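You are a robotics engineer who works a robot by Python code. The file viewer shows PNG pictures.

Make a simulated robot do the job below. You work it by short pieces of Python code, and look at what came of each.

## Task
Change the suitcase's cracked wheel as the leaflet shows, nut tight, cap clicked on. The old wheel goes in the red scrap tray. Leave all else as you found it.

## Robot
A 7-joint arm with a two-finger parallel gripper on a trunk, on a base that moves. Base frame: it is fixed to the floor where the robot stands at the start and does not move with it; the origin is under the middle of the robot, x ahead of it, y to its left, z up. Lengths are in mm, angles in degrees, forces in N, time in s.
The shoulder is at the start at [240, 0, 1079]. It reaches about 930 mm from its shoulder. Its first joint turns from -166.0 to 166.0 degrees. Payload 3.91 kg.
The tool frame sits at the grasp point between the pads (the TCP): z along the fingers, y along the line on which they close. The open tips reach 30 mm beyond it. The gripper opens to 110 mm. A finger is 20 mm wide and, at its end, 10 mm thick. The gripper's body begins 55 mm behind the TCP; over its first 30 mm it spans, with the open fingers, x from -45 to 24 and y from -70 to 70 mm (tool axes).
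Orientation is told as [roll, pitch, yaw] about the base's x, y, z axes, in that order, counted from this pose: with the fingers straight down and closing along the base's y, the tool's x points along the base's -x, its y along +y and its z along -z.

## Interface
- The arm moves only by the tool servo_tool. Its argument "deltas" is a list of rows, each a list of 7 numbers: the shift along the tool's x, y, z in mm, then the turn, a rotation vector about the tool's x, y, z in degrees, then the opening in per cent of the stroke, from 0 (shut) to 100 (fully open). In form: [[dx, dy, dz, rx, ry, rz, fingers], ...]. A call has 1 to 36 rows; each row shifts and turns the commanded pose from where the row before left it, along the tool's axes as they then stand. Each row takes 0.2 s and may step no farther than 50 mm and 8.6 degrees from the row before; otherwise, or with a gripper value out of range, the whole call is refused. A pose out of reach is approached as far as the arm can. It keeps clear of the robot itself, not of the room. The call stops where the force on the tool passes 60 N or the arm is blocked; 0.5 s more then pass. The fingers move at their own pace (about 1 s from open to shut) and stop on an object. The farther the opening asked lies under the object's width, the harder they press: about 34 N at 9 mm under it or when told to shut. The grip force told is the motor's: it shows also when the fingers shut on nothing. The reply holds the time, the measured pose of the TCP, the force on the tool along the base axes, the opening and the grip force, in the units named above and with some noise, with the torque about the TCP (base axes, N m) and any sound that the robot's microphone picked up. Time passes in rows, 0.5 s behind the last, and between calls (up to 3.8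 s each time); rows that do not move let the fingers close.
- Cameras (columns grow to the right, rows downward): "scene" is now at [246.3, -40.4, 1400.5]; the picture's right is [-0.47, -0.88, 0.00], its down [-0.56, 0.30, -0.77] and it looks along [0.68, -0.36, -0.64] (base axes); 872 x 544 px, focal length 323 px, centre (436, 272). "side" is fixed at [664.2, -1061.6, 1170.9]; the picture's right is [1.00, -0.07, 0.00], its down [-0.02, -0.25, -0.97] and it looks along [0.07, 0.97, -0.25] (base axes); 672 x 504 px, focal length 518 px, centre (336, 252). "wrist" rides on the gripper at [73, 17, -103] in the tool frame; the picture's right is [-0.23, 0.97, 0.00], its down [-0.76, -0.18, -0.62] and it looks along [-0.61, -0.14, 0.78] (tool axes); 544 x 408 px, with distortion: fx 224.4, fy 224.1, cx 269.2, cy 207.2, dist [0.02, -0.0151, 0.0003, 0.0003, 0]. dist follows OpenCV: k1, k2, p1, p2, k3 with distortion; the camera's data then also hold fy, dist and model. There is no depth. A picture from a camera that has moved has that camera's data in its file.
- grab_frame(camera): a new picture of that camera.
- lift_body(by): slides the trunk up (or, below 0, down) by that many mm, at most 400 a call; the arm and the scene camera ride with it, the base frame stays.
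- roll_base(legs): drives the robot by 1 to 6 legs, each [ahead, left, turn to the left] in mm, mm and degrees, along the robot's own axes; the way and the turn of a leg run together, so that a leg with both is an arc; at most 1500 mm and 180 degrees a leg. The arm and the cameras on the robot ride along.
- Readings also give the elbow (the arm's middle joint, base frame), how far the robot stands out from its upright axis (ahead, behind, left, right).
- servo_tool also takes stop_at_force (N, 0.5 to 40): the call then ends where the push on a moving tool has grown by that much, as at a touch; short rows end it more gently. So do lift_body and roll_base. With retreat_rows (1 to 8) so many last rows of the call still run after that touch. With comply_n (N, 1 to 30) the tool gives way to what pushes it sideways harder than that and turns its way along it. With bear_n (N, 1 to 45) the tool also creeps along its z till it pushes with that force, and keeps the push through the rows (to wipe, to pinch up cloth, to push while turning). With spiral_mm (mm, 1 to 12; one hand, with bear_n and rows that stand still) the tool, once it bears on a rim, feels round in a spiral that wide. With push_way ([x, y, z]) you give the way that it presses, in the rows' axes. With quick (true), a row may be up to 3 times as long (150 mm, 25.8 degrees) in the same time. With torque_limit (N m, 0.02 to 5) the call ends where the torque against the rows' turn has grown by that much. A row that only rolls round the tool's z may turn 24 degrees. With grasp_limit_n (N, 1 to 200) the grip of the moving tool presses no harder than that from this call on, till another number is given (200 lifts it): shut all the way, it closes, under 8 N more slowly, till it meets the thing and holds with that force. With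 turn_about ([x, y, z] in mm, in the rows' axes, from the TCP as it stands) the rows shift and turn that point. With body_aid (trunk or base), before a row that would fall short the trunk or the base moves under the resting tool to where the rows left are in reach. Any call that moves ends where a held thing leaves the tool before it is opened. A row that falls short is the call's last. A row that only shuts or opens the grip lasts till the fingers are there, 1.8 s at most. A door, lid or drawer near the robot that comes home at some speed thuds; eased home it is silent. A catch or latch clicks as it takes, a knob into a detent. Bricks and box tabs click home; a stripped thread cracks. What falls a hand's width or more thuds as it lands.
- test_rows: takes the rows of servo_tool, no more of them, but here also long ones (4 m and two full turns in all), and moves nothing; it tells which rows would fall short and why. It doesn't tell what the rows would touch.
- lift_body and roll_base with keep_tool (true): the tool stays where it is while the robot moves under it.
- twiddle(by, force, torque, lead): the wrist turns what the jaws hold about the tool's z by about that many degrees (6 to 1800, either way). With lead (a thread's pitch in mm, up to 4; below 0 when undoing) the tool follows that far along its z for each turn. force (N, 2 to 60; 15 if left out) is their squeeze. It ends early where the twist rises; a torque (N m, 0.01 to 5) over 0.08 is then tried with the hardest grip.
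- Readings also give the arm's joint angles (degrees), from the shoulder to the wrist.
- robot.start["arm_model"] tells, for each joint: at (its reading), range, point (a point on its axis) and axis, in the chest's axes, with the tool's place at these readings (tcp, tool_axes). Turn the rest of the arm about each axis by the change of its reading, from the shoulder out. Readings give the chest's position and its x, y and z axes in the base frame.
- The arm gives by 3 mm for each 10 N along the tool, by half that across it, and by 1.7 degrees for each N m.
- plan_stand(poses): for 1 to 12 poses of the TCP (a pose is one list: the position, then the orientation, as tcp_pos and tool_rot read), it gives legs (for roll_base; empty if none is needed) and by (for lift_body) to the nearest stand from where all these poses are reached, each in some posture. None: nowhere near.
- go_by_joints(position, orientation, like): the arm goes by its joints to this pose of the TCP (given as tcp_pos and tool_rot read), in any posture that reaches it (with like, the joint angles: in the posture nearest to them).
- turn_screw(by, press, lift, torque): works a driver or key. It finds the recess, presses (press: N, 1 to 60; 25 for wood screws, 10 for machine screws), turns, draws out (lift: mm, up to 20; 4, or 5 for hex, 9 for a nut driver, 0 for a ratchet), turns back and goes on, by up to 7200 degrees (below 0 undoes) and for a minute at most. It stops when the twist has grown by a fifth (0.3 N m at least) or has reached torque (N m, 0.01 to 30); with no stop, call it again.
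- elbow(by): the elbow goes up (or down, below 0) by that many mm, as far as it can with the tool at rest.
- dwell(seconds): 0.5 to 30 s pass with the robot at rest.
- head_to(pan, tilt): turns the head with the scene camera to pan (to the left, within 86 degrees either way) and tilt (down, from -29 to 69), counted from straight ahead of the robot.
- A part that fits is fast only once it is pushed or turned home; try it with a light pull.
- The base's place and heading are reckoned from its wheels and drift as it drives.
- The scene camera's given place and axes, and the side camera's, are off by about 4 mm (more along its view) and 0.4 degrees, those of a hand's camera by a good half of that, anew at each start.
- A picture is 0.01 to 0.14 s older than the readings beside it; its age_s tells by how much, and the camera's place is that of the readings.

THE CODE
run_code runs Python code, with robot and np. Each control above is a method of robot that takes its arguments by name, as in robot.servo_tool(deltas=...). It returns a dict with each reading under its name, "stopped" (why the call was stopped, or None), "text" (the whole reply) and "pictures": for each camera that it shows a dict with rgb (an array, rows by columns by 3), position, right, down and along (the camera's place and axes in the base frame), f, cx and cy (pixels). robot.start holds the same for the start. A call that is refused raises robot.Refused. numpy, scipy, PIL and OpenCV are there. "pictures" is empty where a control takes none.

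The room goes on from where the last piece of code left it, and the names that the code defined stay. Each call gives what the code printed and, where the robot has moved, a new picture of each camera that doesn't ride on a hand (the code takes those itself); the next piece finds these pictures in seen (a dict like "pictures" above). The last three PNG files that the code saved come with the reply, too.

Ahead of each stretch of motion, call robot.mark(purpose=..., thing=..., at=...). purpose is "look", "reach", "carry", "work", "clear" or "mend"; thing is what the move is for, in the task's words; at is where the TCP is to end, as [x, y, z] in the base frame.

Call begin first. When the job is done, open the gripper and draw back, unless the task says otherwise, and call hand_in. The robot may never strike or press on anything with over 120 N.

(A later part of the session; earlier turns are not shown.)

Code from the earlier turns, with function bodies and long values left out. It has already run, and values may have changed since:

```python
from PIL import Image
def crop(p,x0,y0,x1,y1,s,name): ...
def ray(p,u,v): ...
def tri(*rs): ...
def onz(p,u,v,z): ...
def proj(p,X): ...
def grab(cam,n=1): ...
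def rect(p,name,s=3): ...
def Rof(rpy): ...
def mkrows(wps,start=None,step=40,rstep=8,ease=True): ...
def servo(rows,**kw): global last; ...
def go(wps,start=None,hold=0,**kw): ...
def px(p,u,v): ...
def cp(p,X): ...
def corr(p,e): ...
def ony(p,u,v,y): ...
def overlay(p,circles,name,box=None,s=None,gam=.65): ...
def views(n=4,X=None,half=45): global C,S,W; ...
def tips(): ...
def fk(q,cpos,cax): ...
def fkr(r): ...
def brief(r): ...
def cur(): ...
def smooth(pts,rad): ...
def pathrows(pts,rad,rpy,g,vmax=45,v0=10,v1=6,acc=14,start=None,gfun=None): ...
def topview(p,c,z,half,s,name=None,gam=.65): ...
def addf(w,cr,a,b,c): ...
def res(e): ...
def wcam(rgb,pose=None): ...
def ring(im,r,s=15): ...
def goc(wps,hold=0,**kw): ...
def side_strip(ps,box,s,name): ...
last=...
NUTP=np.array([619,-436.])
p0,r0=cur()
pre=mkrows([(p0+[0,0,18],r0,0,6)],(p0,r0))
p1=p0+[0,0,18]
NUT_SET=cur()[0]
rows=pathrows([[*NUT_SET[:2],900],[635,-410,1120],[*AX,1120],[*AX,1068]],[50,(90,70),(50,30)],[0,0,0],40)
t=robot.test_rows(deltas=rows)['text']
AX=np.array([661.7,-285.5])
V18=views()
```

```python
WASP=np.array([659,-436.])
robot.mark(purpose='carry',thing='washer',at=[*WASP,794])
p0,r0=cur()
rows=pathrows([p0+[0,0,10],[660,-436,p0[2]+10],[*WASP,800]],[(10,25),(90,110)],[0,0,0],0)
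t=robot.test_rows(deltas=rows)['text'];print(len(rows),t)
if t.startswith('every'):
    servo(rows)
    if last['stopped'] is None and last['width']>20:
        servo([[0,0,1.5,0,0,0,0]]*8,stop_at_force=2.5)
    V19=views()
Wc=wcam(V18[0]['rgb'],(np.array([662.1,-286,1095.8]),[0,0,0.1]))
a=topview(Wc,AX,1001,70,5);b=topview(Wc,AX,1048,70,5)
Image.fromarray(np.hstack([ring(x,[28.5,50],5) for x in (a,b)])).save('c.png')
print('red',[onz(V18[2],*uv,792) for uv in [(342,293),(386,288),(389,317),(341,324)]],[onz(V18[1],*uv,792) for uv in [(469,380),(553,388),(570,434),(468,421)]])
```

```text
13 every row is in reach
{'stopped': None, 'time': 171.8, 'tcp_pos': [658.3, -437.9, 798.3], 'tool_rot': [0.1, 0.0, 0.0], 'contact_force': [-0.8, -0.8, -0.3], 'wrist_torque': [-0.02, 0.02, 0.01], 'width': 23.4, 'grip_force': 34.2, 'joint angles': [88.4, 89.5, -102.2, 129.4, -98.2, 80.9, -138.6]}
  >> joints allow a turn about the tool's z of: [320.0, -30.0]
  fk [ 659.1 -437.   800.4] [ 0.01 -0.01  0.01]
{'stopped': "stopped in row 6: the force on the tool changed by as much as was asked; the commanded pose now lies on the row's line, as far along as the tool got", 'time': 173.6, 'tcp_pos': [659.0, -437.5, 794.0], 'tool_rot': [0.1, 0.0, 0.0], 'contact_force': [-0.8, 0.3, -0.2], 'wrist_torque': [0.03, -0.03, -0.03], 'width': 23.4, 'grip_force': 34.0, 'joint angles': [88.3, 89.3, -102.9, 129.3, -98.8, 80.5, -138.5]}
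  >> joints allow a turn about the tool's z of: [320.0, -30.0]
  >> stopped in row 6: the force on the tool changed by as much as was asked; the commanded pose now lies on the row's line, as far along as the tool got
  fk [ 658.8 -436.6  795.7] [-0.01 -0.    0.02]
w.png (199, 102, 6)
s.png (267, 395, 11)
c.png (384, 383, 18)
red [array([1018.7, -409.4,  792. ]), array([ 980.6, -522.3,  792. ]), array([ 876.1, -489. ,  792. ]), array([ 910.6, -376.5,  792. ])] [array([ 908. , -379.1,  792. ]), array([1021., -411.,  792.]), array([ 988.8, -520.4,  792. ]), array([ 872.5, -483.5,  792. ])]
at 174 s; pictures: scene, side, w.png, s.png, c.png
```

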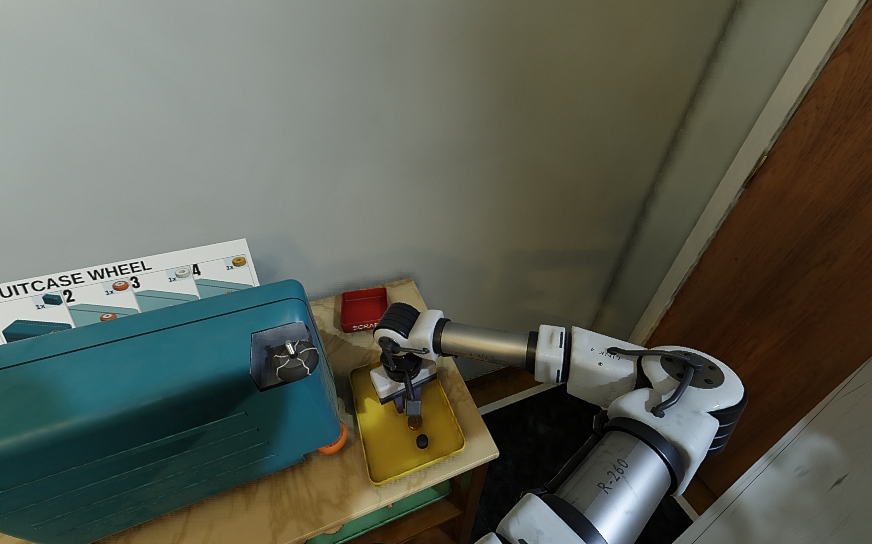

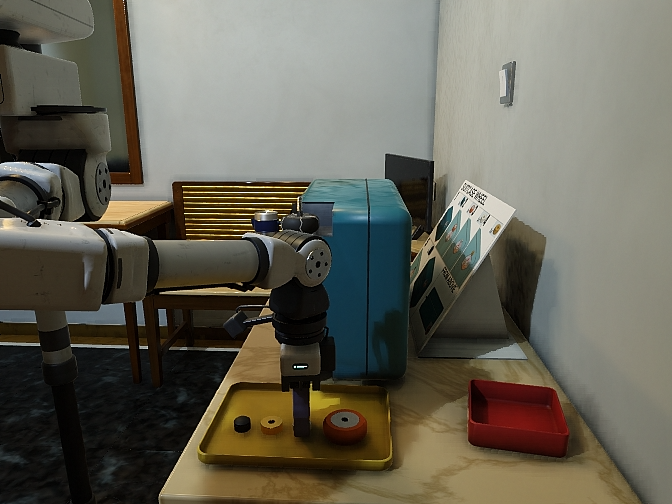

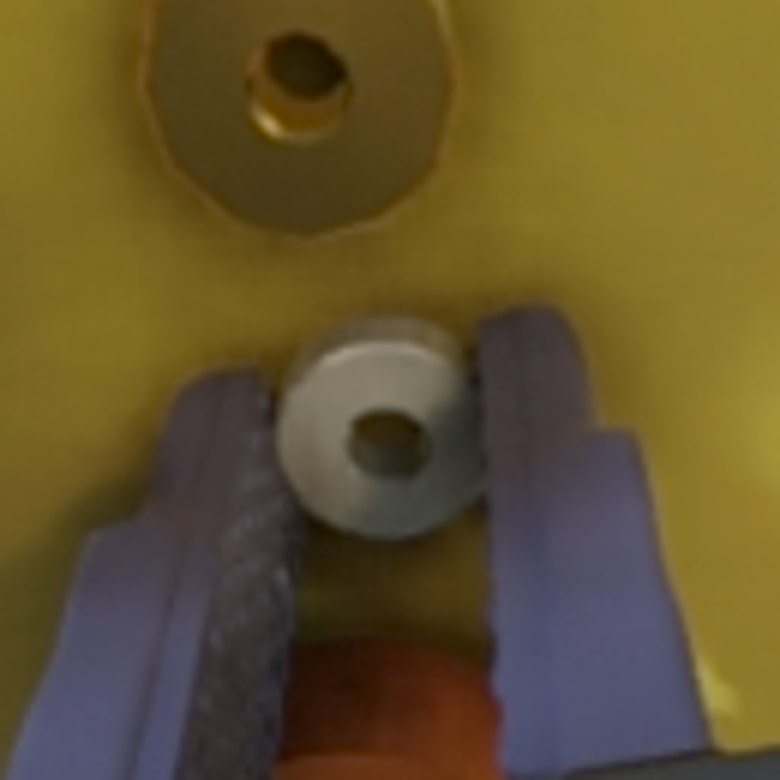

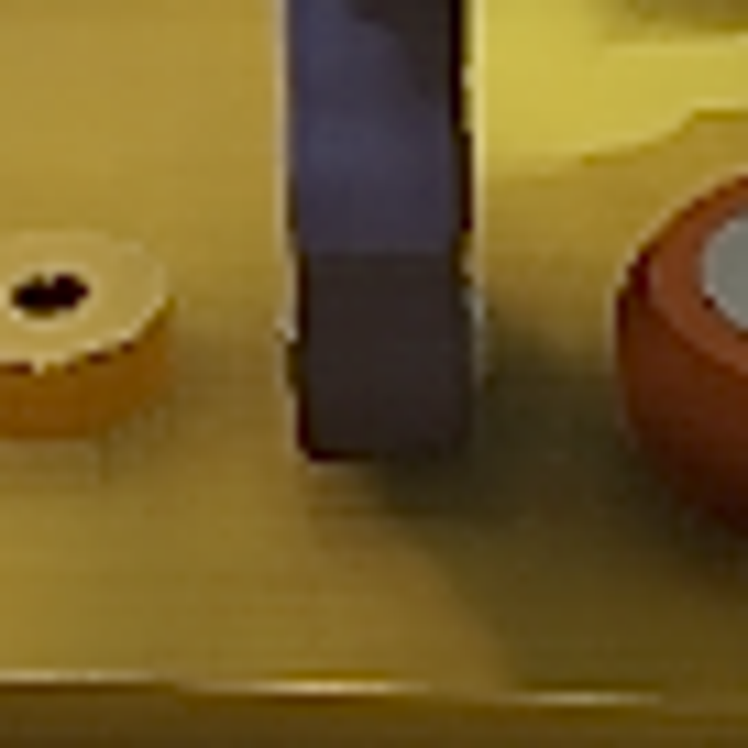

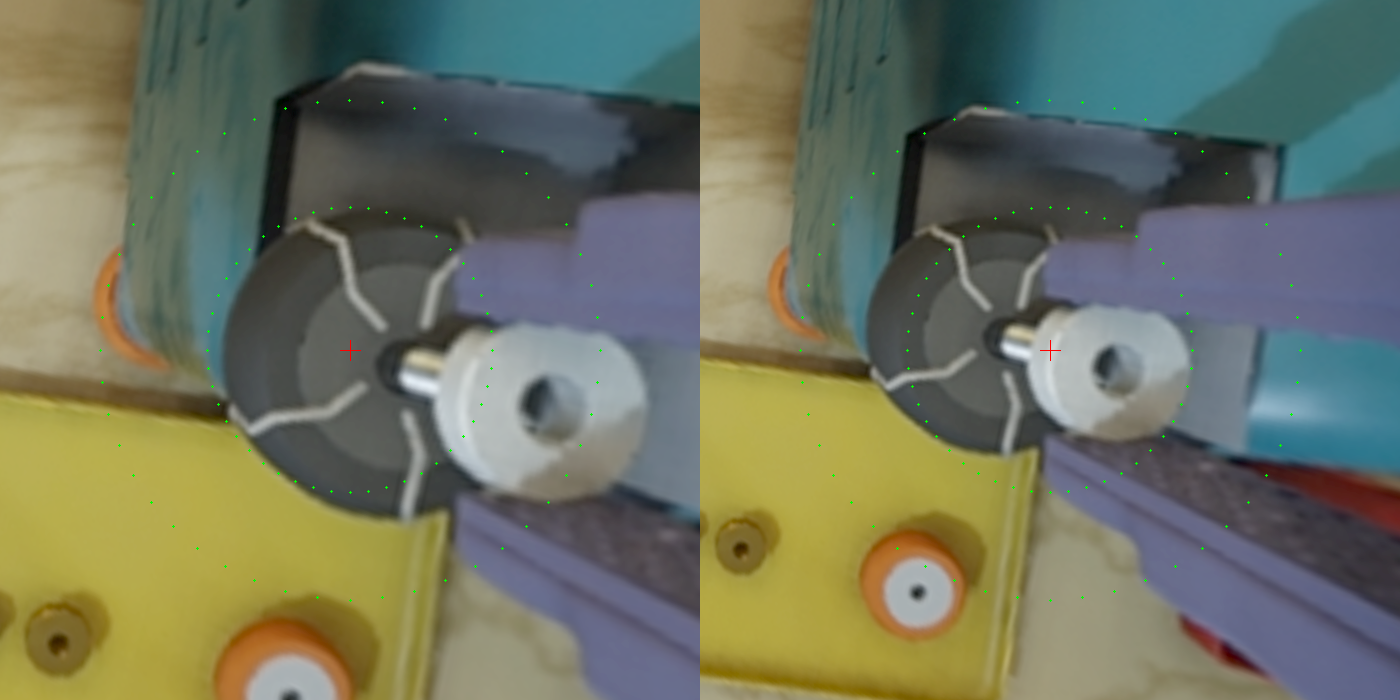

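```python
WAS_SET=cur()[0];print(WAS_SET)
robot.mark(purpose='clear',thing='washer',at=[*WAS_SET[:2],830])
servo([[0,0,0,0,0,0,38/1.1]])
V20=views()
AX=np.array([662.0,-285.8])
robot.mark(purpose='reach',thing='cracked wheel',at=[*AX,1036])
rows=pathrows([[*WAS_SET[:2],900],[662,-420,1120],[*AX,1120],[*AX,1072]],[50,(90,70),(50,30)],[0,0,38],68,gfun=lambda t,L:38 if t<20 else 68)
t=robot.test_rows(deltas=rows)['text'];print(len(rows),t)
if t.startswith('every'):
    servo(rows); V21=views(half=60); print(cur())
    Wc=wcam(W['rgb'])
    a=topview(Wc,AX,1026,35,10);b=topview(Wc,AX,1055,35,10);c=topview(Wc,AX,cur()[0][2]-30,70,5)
    Image.fromarray(np.hstack([ring(a,[18,4.5],10),ring(b,[3],10),ring(c,[34],5)])).save('w.png')
```

```text
[ 658.88 -436.96  795.02]
{'stopped': None, 'time': 174.3, 'tcp_pos': [659.0, -437.5, 794.0], 'tool_rot': [0.1, -0.1, 0.0], 'contact_force': [-0.1, 0.1, -0.3], 'wrist_torque': [0.01, -0.01, -0.02], 'width': 38.7, 'grip_force': 0.0, 'joint angles': [88.3, 89.3, -102.9, 129.3, -98.8, 80.5, -138.5]}
  >> mean force: [-0.27, -0.33, 0.01]
  >> joints allow a turn about the tool's z of: [320.0, -30.0]
  fk [ 658.8 -436.6  795.7] [-0.01 -0.    0.02]
w.png (199, 102, 6)
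s.png (267, 395, 11)
c.png (384, 383, 18)
14 every row is in reach
{'stopped': None, 'time': 177.5, 'tcp_pos': [662.7, -282.7, 1072.9], 'tool_rot': [-0.2, 0.2, 38.0], 'contact_force': [-0.4, 0.3, -0.1], 'wrist_torque': [0.05, -0.01, 0.01], 'width': 67.9, 'grip_force': 0.2, 'joint angles': [68.0, 108.9, -64.2, 125.8, -59.6, 98.7, -153.9]}
  >> joints allow a turn about the tool's z of: [40.0, -20.0]
  fk [ 662.3 -284.4 1072.5] [-0.35  0.27 38.02]
w.png (177, 83, 4)
s.png (259, 167, 10)
c.png (243, 304, 8)
(array([ 662.46, -283.72, 1072.66]), array([-0.275,  0.235, 38.01 ]))
at 177 s; pictures: scene, side, s.png, c.png
```

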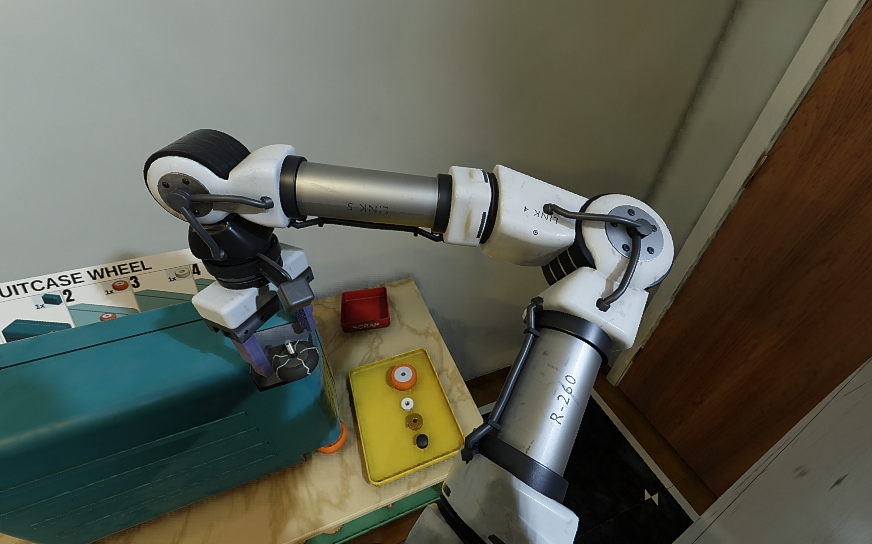

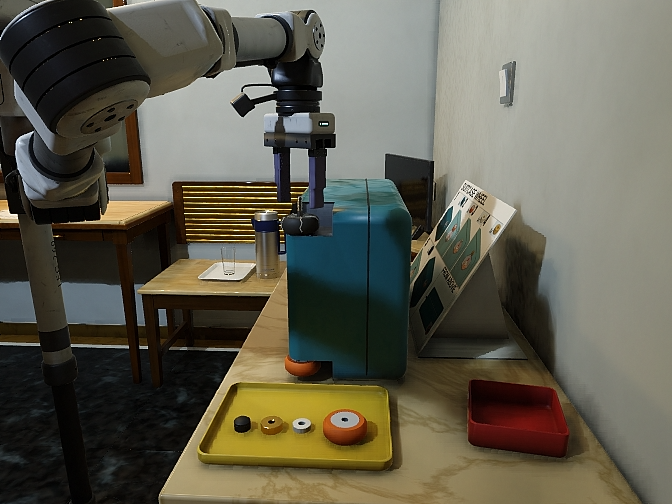

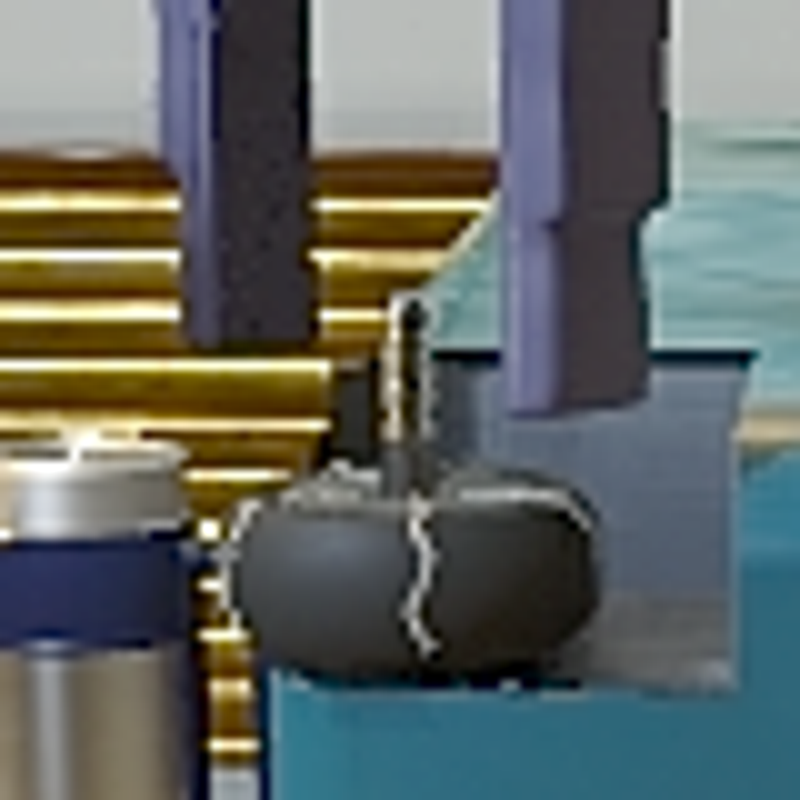

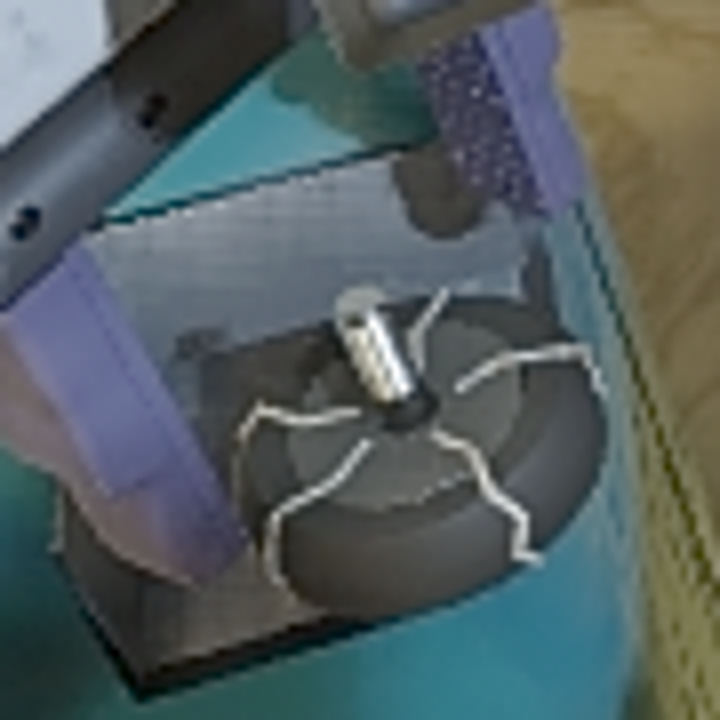

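View /workdir/runs/start0/w.png

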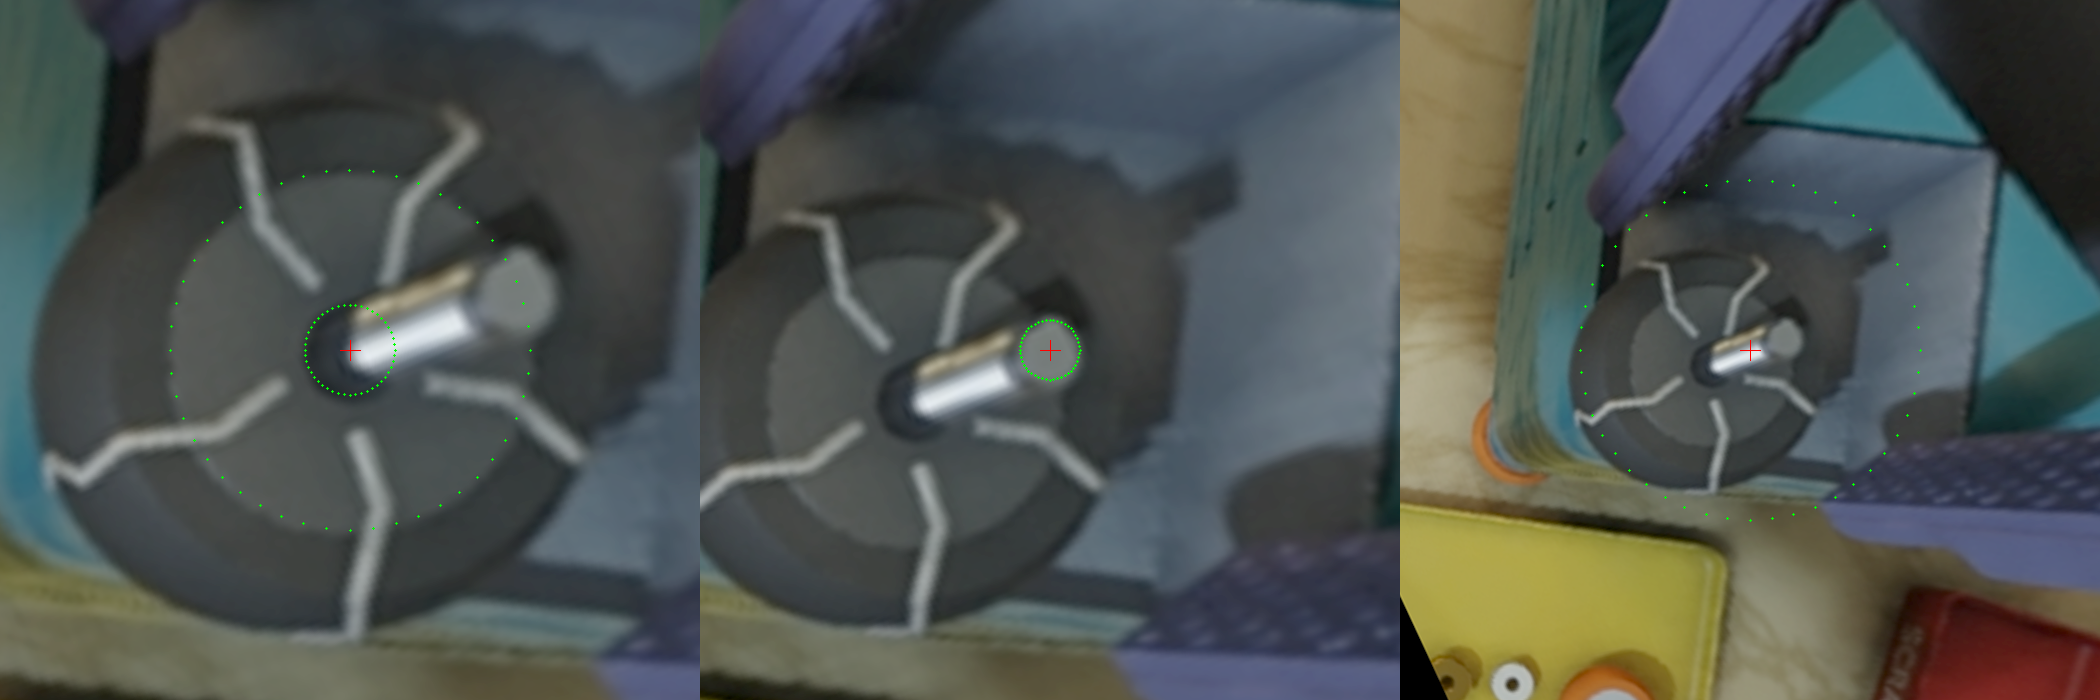

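```python
AX=np.array([662.1,-285.9])
goc([([*AX,1060],[0,0,38],67,13),([*AX,1036],[0,0,38],67,12)])
S22=grab('side',3)
if np.linalg.norm(last['contact_force'])<4:
    servo([[0,0,0,0,0,0,0]]*2)
    OLD_GRIP=cur();W22=wcam(grab('wrist',3)['rgb'])
    if 50<last['width']<59 and np.linalg.norm(last['contact_force'])<7:
        robot.mark(purpose='carry',thing='cracked wheel',at=[946,-449,797])
        servo([[0,0,-4,0,0,0,0]]+[[0,0,-8.3,0,0,0,0]]*7,stop_at_force=10)
V23=views(half=60)
```

```text
{'stopped': None, 'time': 178.5, 'tcp_pos': [661.8, -285.6, 1034.9], 'tool_rot': [0.5, 0.0, 38.0], 'contact_force': [0.2, -0.1, 0.2], 'wrist_torque': [-0.01, -0.01, -0.01], 'width': 67.9, 'grip_force': 0.2, 'joint angles': [68.9, 106.1, -68.6, 129.2, -63.6, 95.3, -153.6]}
  >> joints allow a turn about the tool's z of: [60.0, -20.0]
  fk [ 660.7 -286.5 1034.2] [ 4.400e-01 -3.000e-02  3.798e+01]
{'stopped': None, 'time': 179.7, 'tcp_pos': [661.9, -285.7, 1034.8], 'tool_rot': [0.4, 0.0, 38.0], 'contact_force': [-0.5, -0.2, -0.4], 'wrist_torque': [-0.01, -0.01, -0.02], 'width': 56.9, 'grip_force': 33.8, 'joint angles': [68.9, 106.0, -68.6, 129.3, -63.7, 95.3, -153.6]}
  >> mean force: [-0.15, 0.16, 0.0]
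  >> joints allow a turn about the tool's z of: [60.0, -20.0]
  fk [ 660.6 -286.4 1033.6] [ 0.42 -0.07 38.06]
{'stopped': None, 'time': 182.6, 'tcp_pos': [663.2, -288.3, 1097.9], 'tool_rot': [0.5, 0.0, 38.0], 'contact_force': [0.7, 0.6, -0.3], 'wrist_torque': [-0.04, 0.01, 0.01], 'width': 56.9, 'grip_force': 33.6, 'joint angles': [68.6, 110.1, -61.6, 123.2, -56.8, 100.5, -155.4]}
  >> joints allow a turn about the tool's z of: [30.0, -20.0]
  fk [ 661.6 -287.8 1096.8] [ 0.44  0.   38.07]
w.png (174, 82, 4)
s.png (258, 150, 9)
c.png (240, 289, 8)
at 183 s; pictures: scene, side, w.png, s.png, c.png
```

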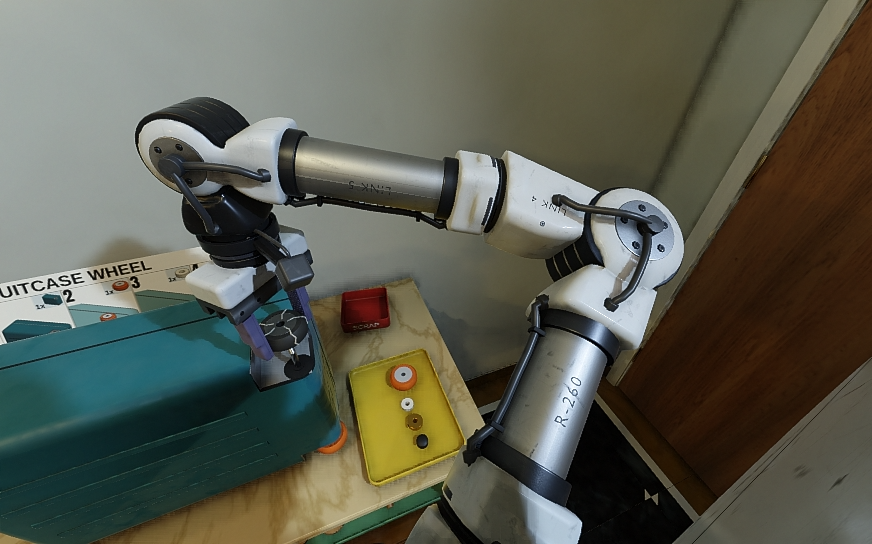

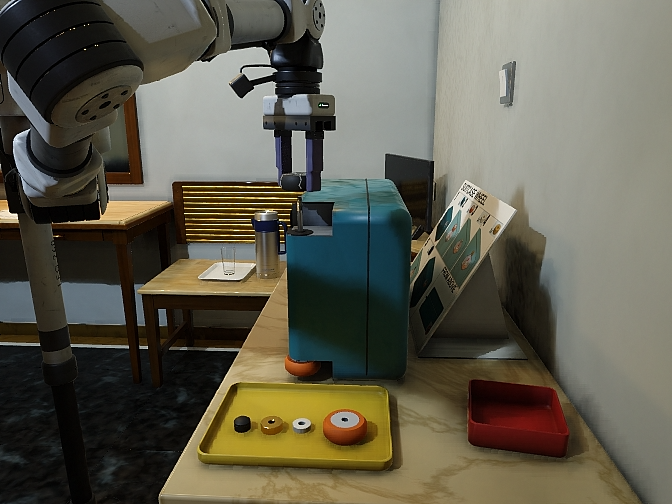

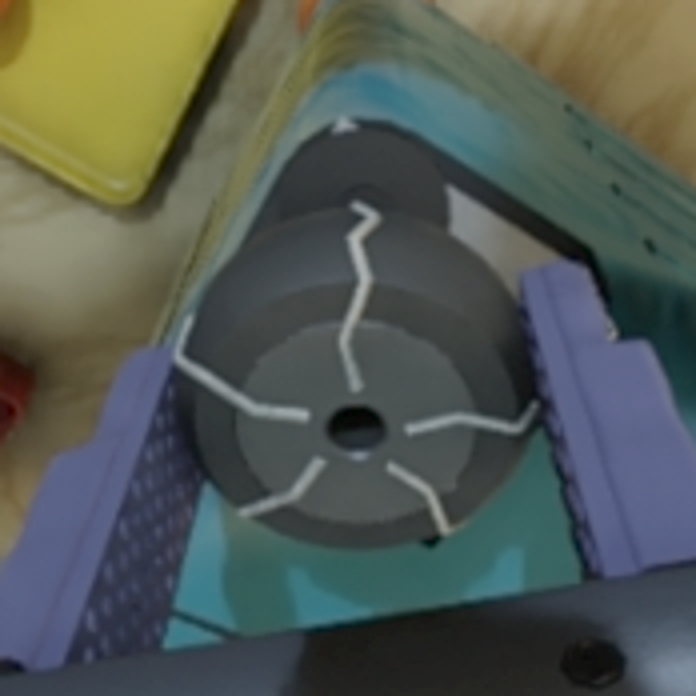

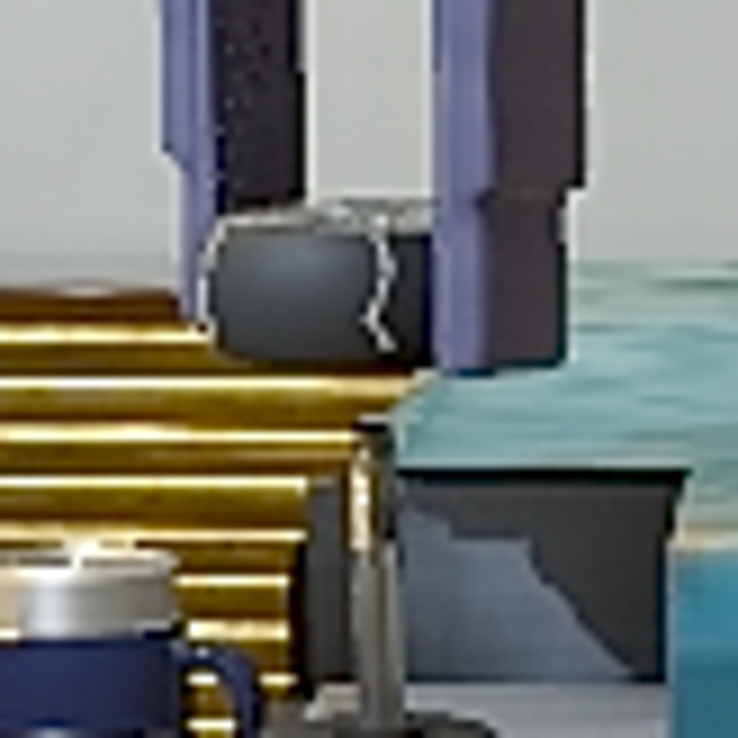

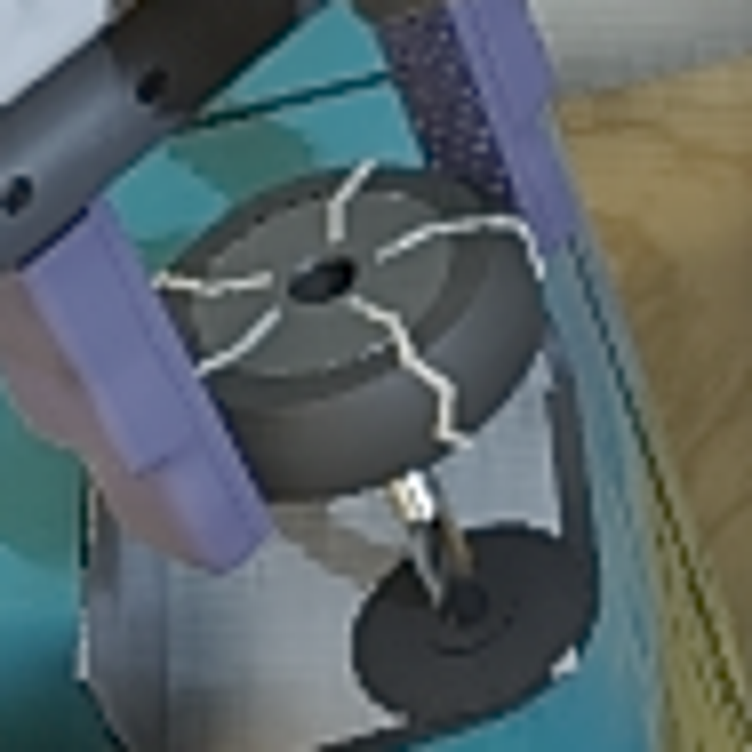

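```python
RED=np.array([946,-449.])
p0,r0=cur()
rows=pathrows([p0+[0,0,10],[790,-445,p0[2]+10],[*RED,930],[*RED,803]],[(10,25),(70,80),(80,70)],[0,0,-17],0)
t=robot.test_rows(deltas=rows)['text'];print(len(rows),t)
if t.startswith('every'):
    servo(rows)
    if last['stopped'] is None and last['width']>50:
        servo([[0,0,2,0,0,0,0]]*8,stop_at_force=3)
    V24=views(half=80)
```

```text
16 every row is in reach
{'stopped': None, 'time': 186.3, 'tcp_pos': [946.4, -450.7, 803.5], 'tool_rot': [-0.3, -0.4, -17.3], 'contact_force': [-0.1, 0.0, -0.3], 'wrist_torque': [-0.01, -0.02, -0.01], 'width': 56.9, 'grip_force': 34.0, 'joint angles': [47.0, 87.4, -97.2, 65.5, -89.8, 82.3, -144.3]}
  >> joints allow a turn about the tool's z of: [310.0, -20.0]
  fk [ 946.4 -450.3  803.5] [ -0.3   -0.3  -17.31]
{'stopped': "stopped in row 8: the force on the tool changed by as much as was asked; the commanded pose now lies on the row's line, as far along as the tool got", 'time': 188.3, 'tcp_pos': [945.5, -450.5, 795.2], 'tool_rot': [-0.2, -0.4, -17.3], 'contact_force': [0.5, -0.6, 0.0], 'wrist_torque': [0.02, 0.02, 0.01], 'width': 56.9, 'grip_force': 33.7, 'joint angles': [47.0, 86.7, -97.7, 65.3, -90.2, 81.5, -144.3]}
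  >> joints allow a turn about the tool's z of: [310.0, -20.0]
  >> stopped in row 8: the force on the tool changed by as much as was asked; the commanded pose now lies on the row's line, as far along as the tool got
  fk [ 945.8 -450.9  793.8] [ -0.26  -0.34 -17.42]
w.png (145, 56, 3)
s.png (452, 366, 6)
c.png (336, 282, 13)
at 188 s; pictures: scene, side, w.png, s.png, c.png
```

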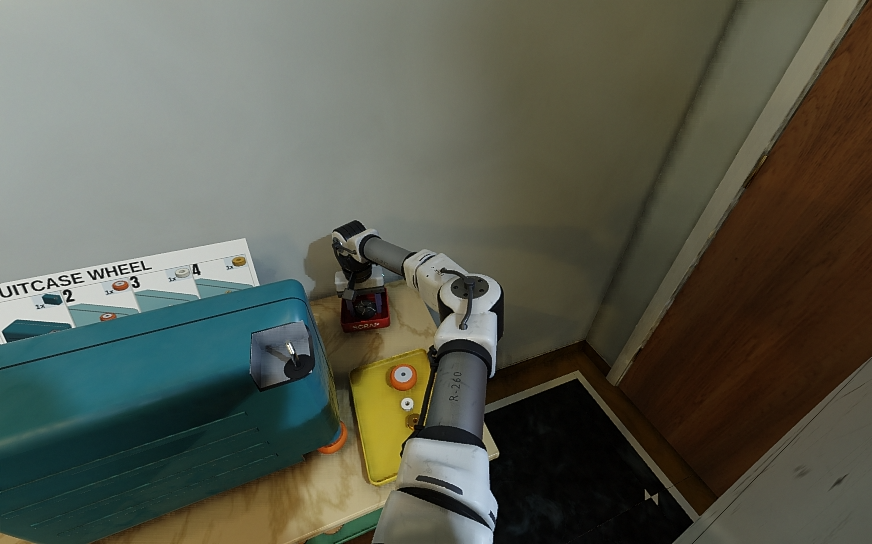

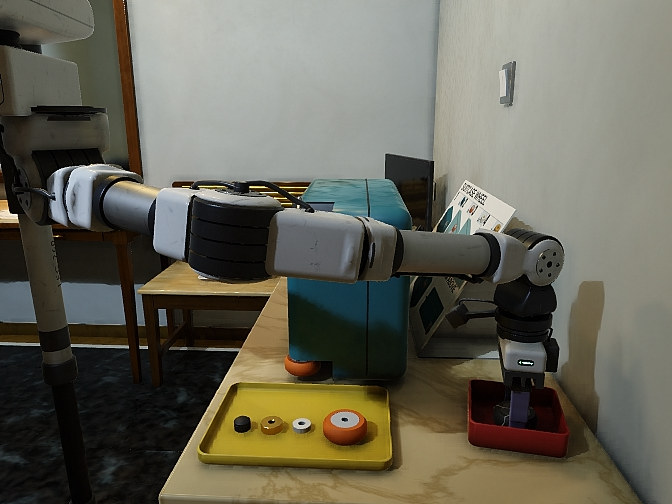

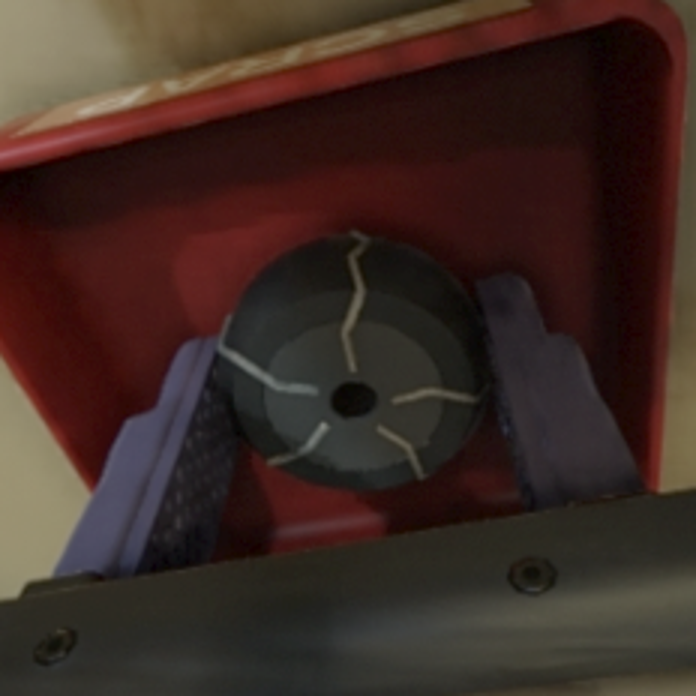

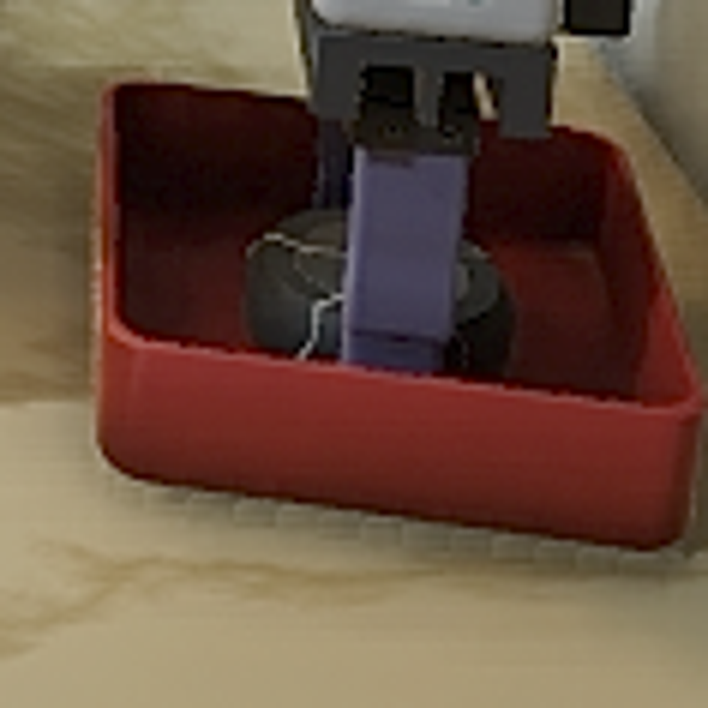

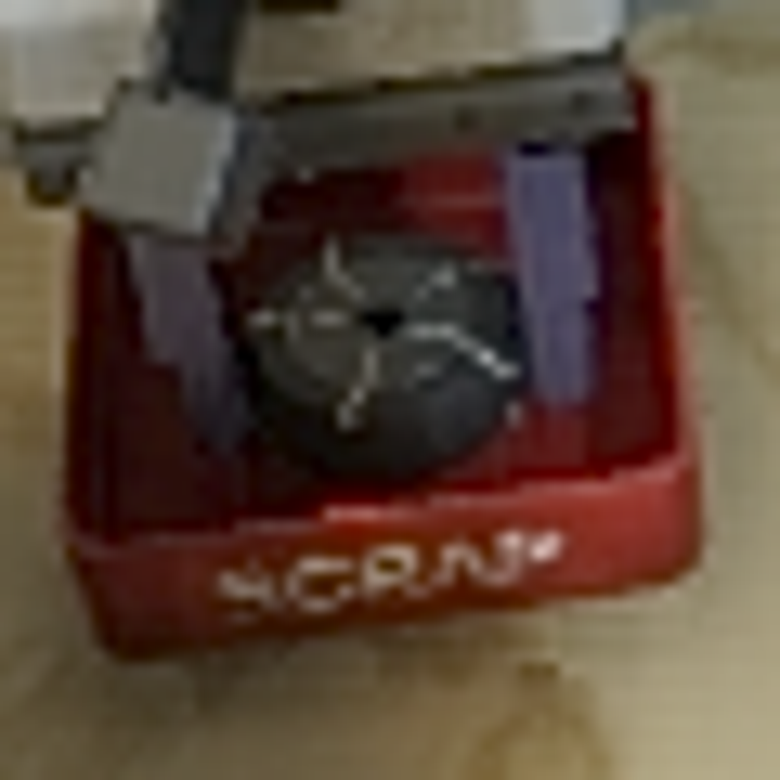

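```python
NEW=np.array([715.3,-454.7])
robot.mark(purpose='clear',thing='cracked wheel',at=[*RED,850])
servo([[0,0,0,0,0,0,70/1.1]])
p0,r0=cur()
robot.mark(purpose='reach',thing='new wheel',at=[*NEW,797])
rows=pathrows([[*p0[:2],875],[*NEW,875],[*NEW,817]],[(38,70),(70,40)],[0,0,0],70,v1=4)
t=robot.test_rows(deltas=rows)['text'];print(len(rows),t)
if t.startswith('every'):
    servo(rows); V25=views(half=60); print(cur())
    Wc=wcam(W['rgb'])
    a=topview(Wc,NEW,786,35,10);b=topview(V21[1],NEW,786,35,10);c=topview(V21[2],NEW,786,35,10)
    Image.fromarray(np.hstack([ring(a,[18,4.5],10),ring(b,[18,4.5],10)])).save('c.png')
    tips()
```

```text
{'stopped': None, 'time': 189.0, 'tcp_pos': [946.3, -451.9, 793.5], 'tool_rot': [-0.2, -0.4, -17.3], 'contact_force': [-0.2, 0.0, 0.4], 'wrist_torque': [0.0, -0.01, -0.01], 'width': 70.0, 'grip_force': 0.1, 'joint angles': [47.1, 86.7, -97.7, 65.4, -90.2, 81.5, -144.4]}
  >> mean force: [-0.16, -0.13, 0.12]
  >> joints allow a turn about the tool's z of: [310.0, -20.0]
  fk [ 945.4 -451.5  793.9] [ -0.25  -0.33 -17.33]
11 every row is in reach
{'stopped': None, 'time': 191.7, 'tcp_pos': [714.9, -452.6, 816.1], 'tool_rot': [-0.1, 0.1, 0.1], 'contact_force': [0.9, -0.3, 0.1], 'wrist_torque': [-0.02, -0.02, 0.0], 'width': 70.0, 'grip_force': 0.0, 'joint angles': [81.8, 91.4, -99.2, 119.0, -93.2, 81.4, -143.0]}
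  >> joints allow a turn about the tool's z of: [320.0, -20.0]
  fk [ 715.3 -452.1  815.5] [-0.04  0.13  0.03]
w.png (177, 80, 4)
s.png (297, 374, 8)
c.png (373, 346, 14)
(array([ 715.14, -452.3 ,  815.74]), array([-0.07 ,  0.115,  0.065]))
[10, -35.0, 30] [[134. 356.]] [[334. 473.]] [[642. 339.]]
[-10, -35.0, 30] [[176. 450.]] [[461. 468.]] [[586. 242.]]
[10, 35.0, 30] [[550. 267.]] [[302. 236.]] [[218. 536.]]
at 192 s; pictures: scene, side, w.png, s.png, c.png
```

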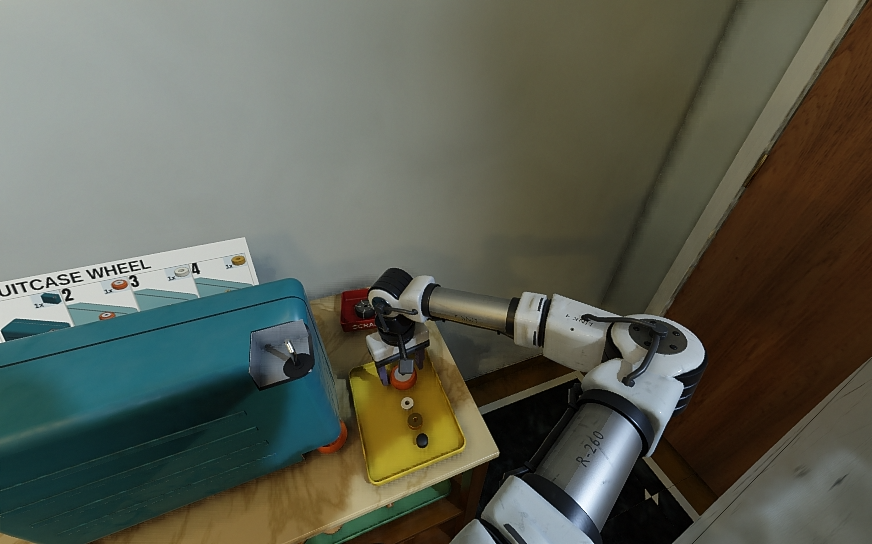

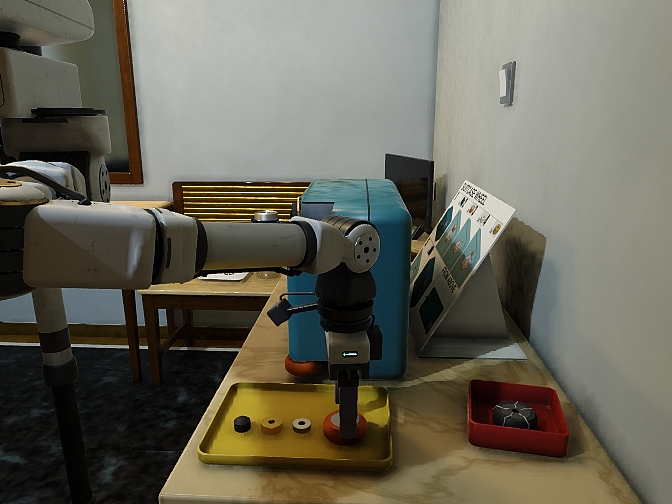

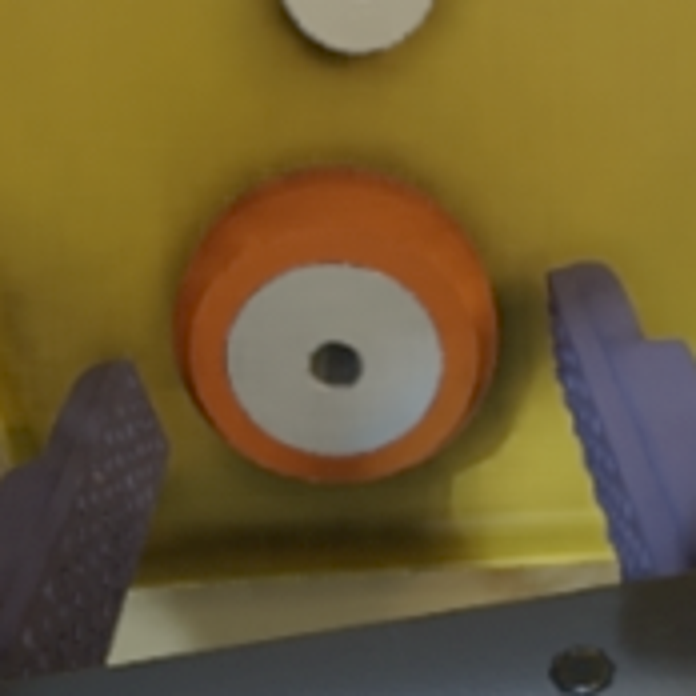

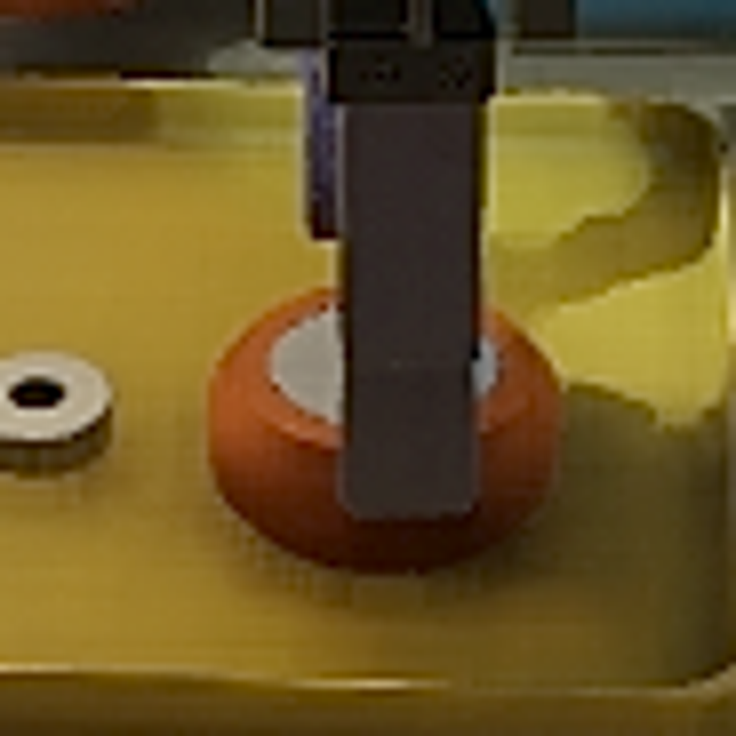

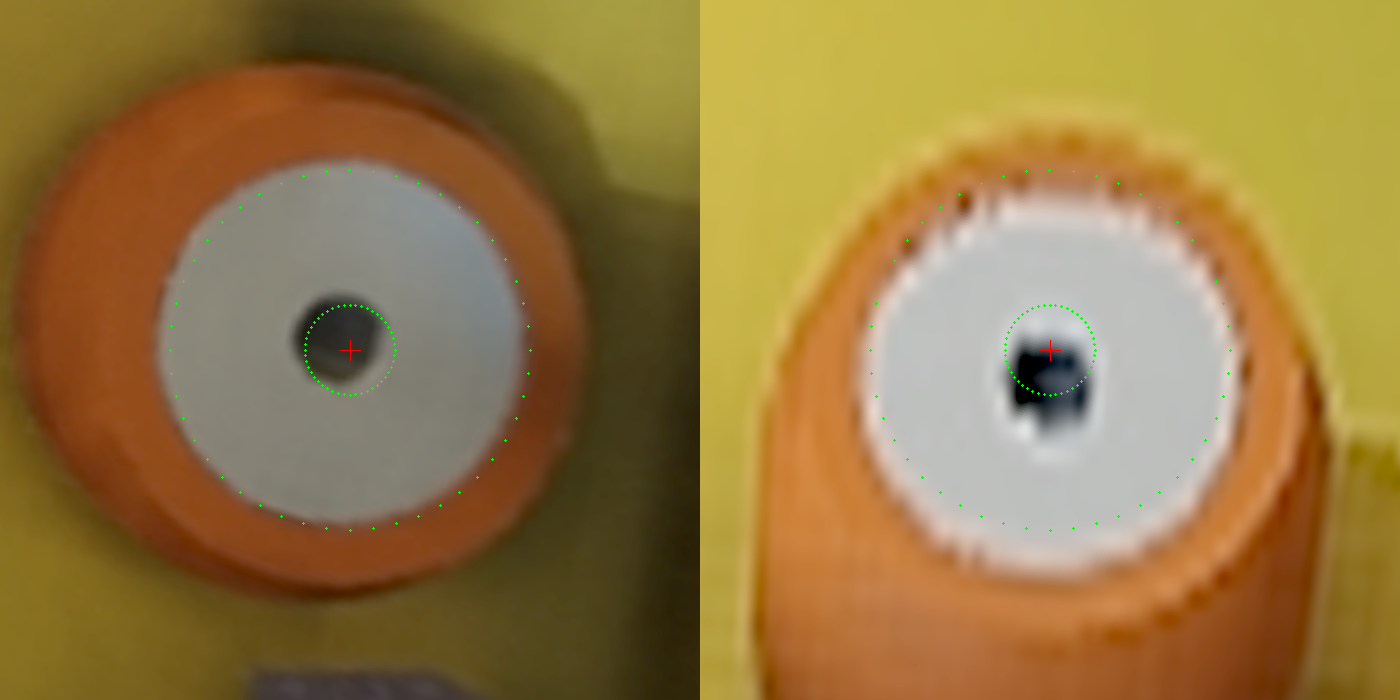

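```python
NEW=np.array([714.4,-453.7])
def nudge(q,g,step=8,hold=0,**kw):
    p0,r0=cur();return go([(q,r0,g,step)],start=(p0,r0),hold=hold,**kw)
nudge([*NEW,796.5],66,7)
def toolview(rgb,z,half,s,r):
    q=wcam(rgb,(np.zeros(3),[0,0,0]));return ring(topview(q,[0,0],-z,half,s),r,s)
W26=grab('wrist',3);z=cur()[0][2]-786;print(z)
servo([[0,0,0,0,0,0,0]]*2)
NEW_GRIP=cur()
V27=views(half=60)
Image.fromarray(np.hstack([toolview(W26['rgb'],z,35,9,[18,4.5]),toolview(W['rgb'],z,35,9,[18,4.5]),toolview(V23[0]['rgb'],1034.3-1026,35,9,[18,4.5])])).save('c.png')
```

```text
{'stopped': None, 'time': 192.6, 'tcp_pos': [715.4, -454.4, 798.7], 'tool_rot': [-0.1, 0.1, 0.1], 'contact_force': [0.3, 0.1, 0.2], 'wrist_torque': [0.03, -0.03, -0.04], 'width': 65.9, 'grip_force': 0.0, 'joint angles': [81.8, 90.3, -101.3, 118.6, -95.2, 80.1, -143.1]}
  >> joints allow a turn about the tool's z of: [320.0, -30.0]
  fk [ 714.2 -453.9  797.8] [-0.1   0.13  0.04]
12.159999999999968
{'stopped': None, 'time': 194.0, 'tcp_pos': [715.6, -454.1, 798.9], 'tool_rot': [-0.1, 0.1, 0.1], 'contact_force': [0.2, 0.6, 0.0], 'wrist_torque': [-0.04, -0.01, -0.01], 'width': 56.3, 'grip_force': 34.6, 'joint angles': [81.7, 90.3, -101.3, 118.6, -95.1, 80.1, -143.1]}
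  >> mean force: [0.13, -0.09, 0.05]
  >> joints allow a turn about the tool's z of: [320.0, -30.0]
  fk [ 714.2 -452.9  797.9] [-0.02  0.18  0.12]
w.png (180, 80, 4)
s.png (298, 386, 8)
c.png (374, 350, 14)
at 194 s; pictures: scene, side, w.png, s.png, c.png
```

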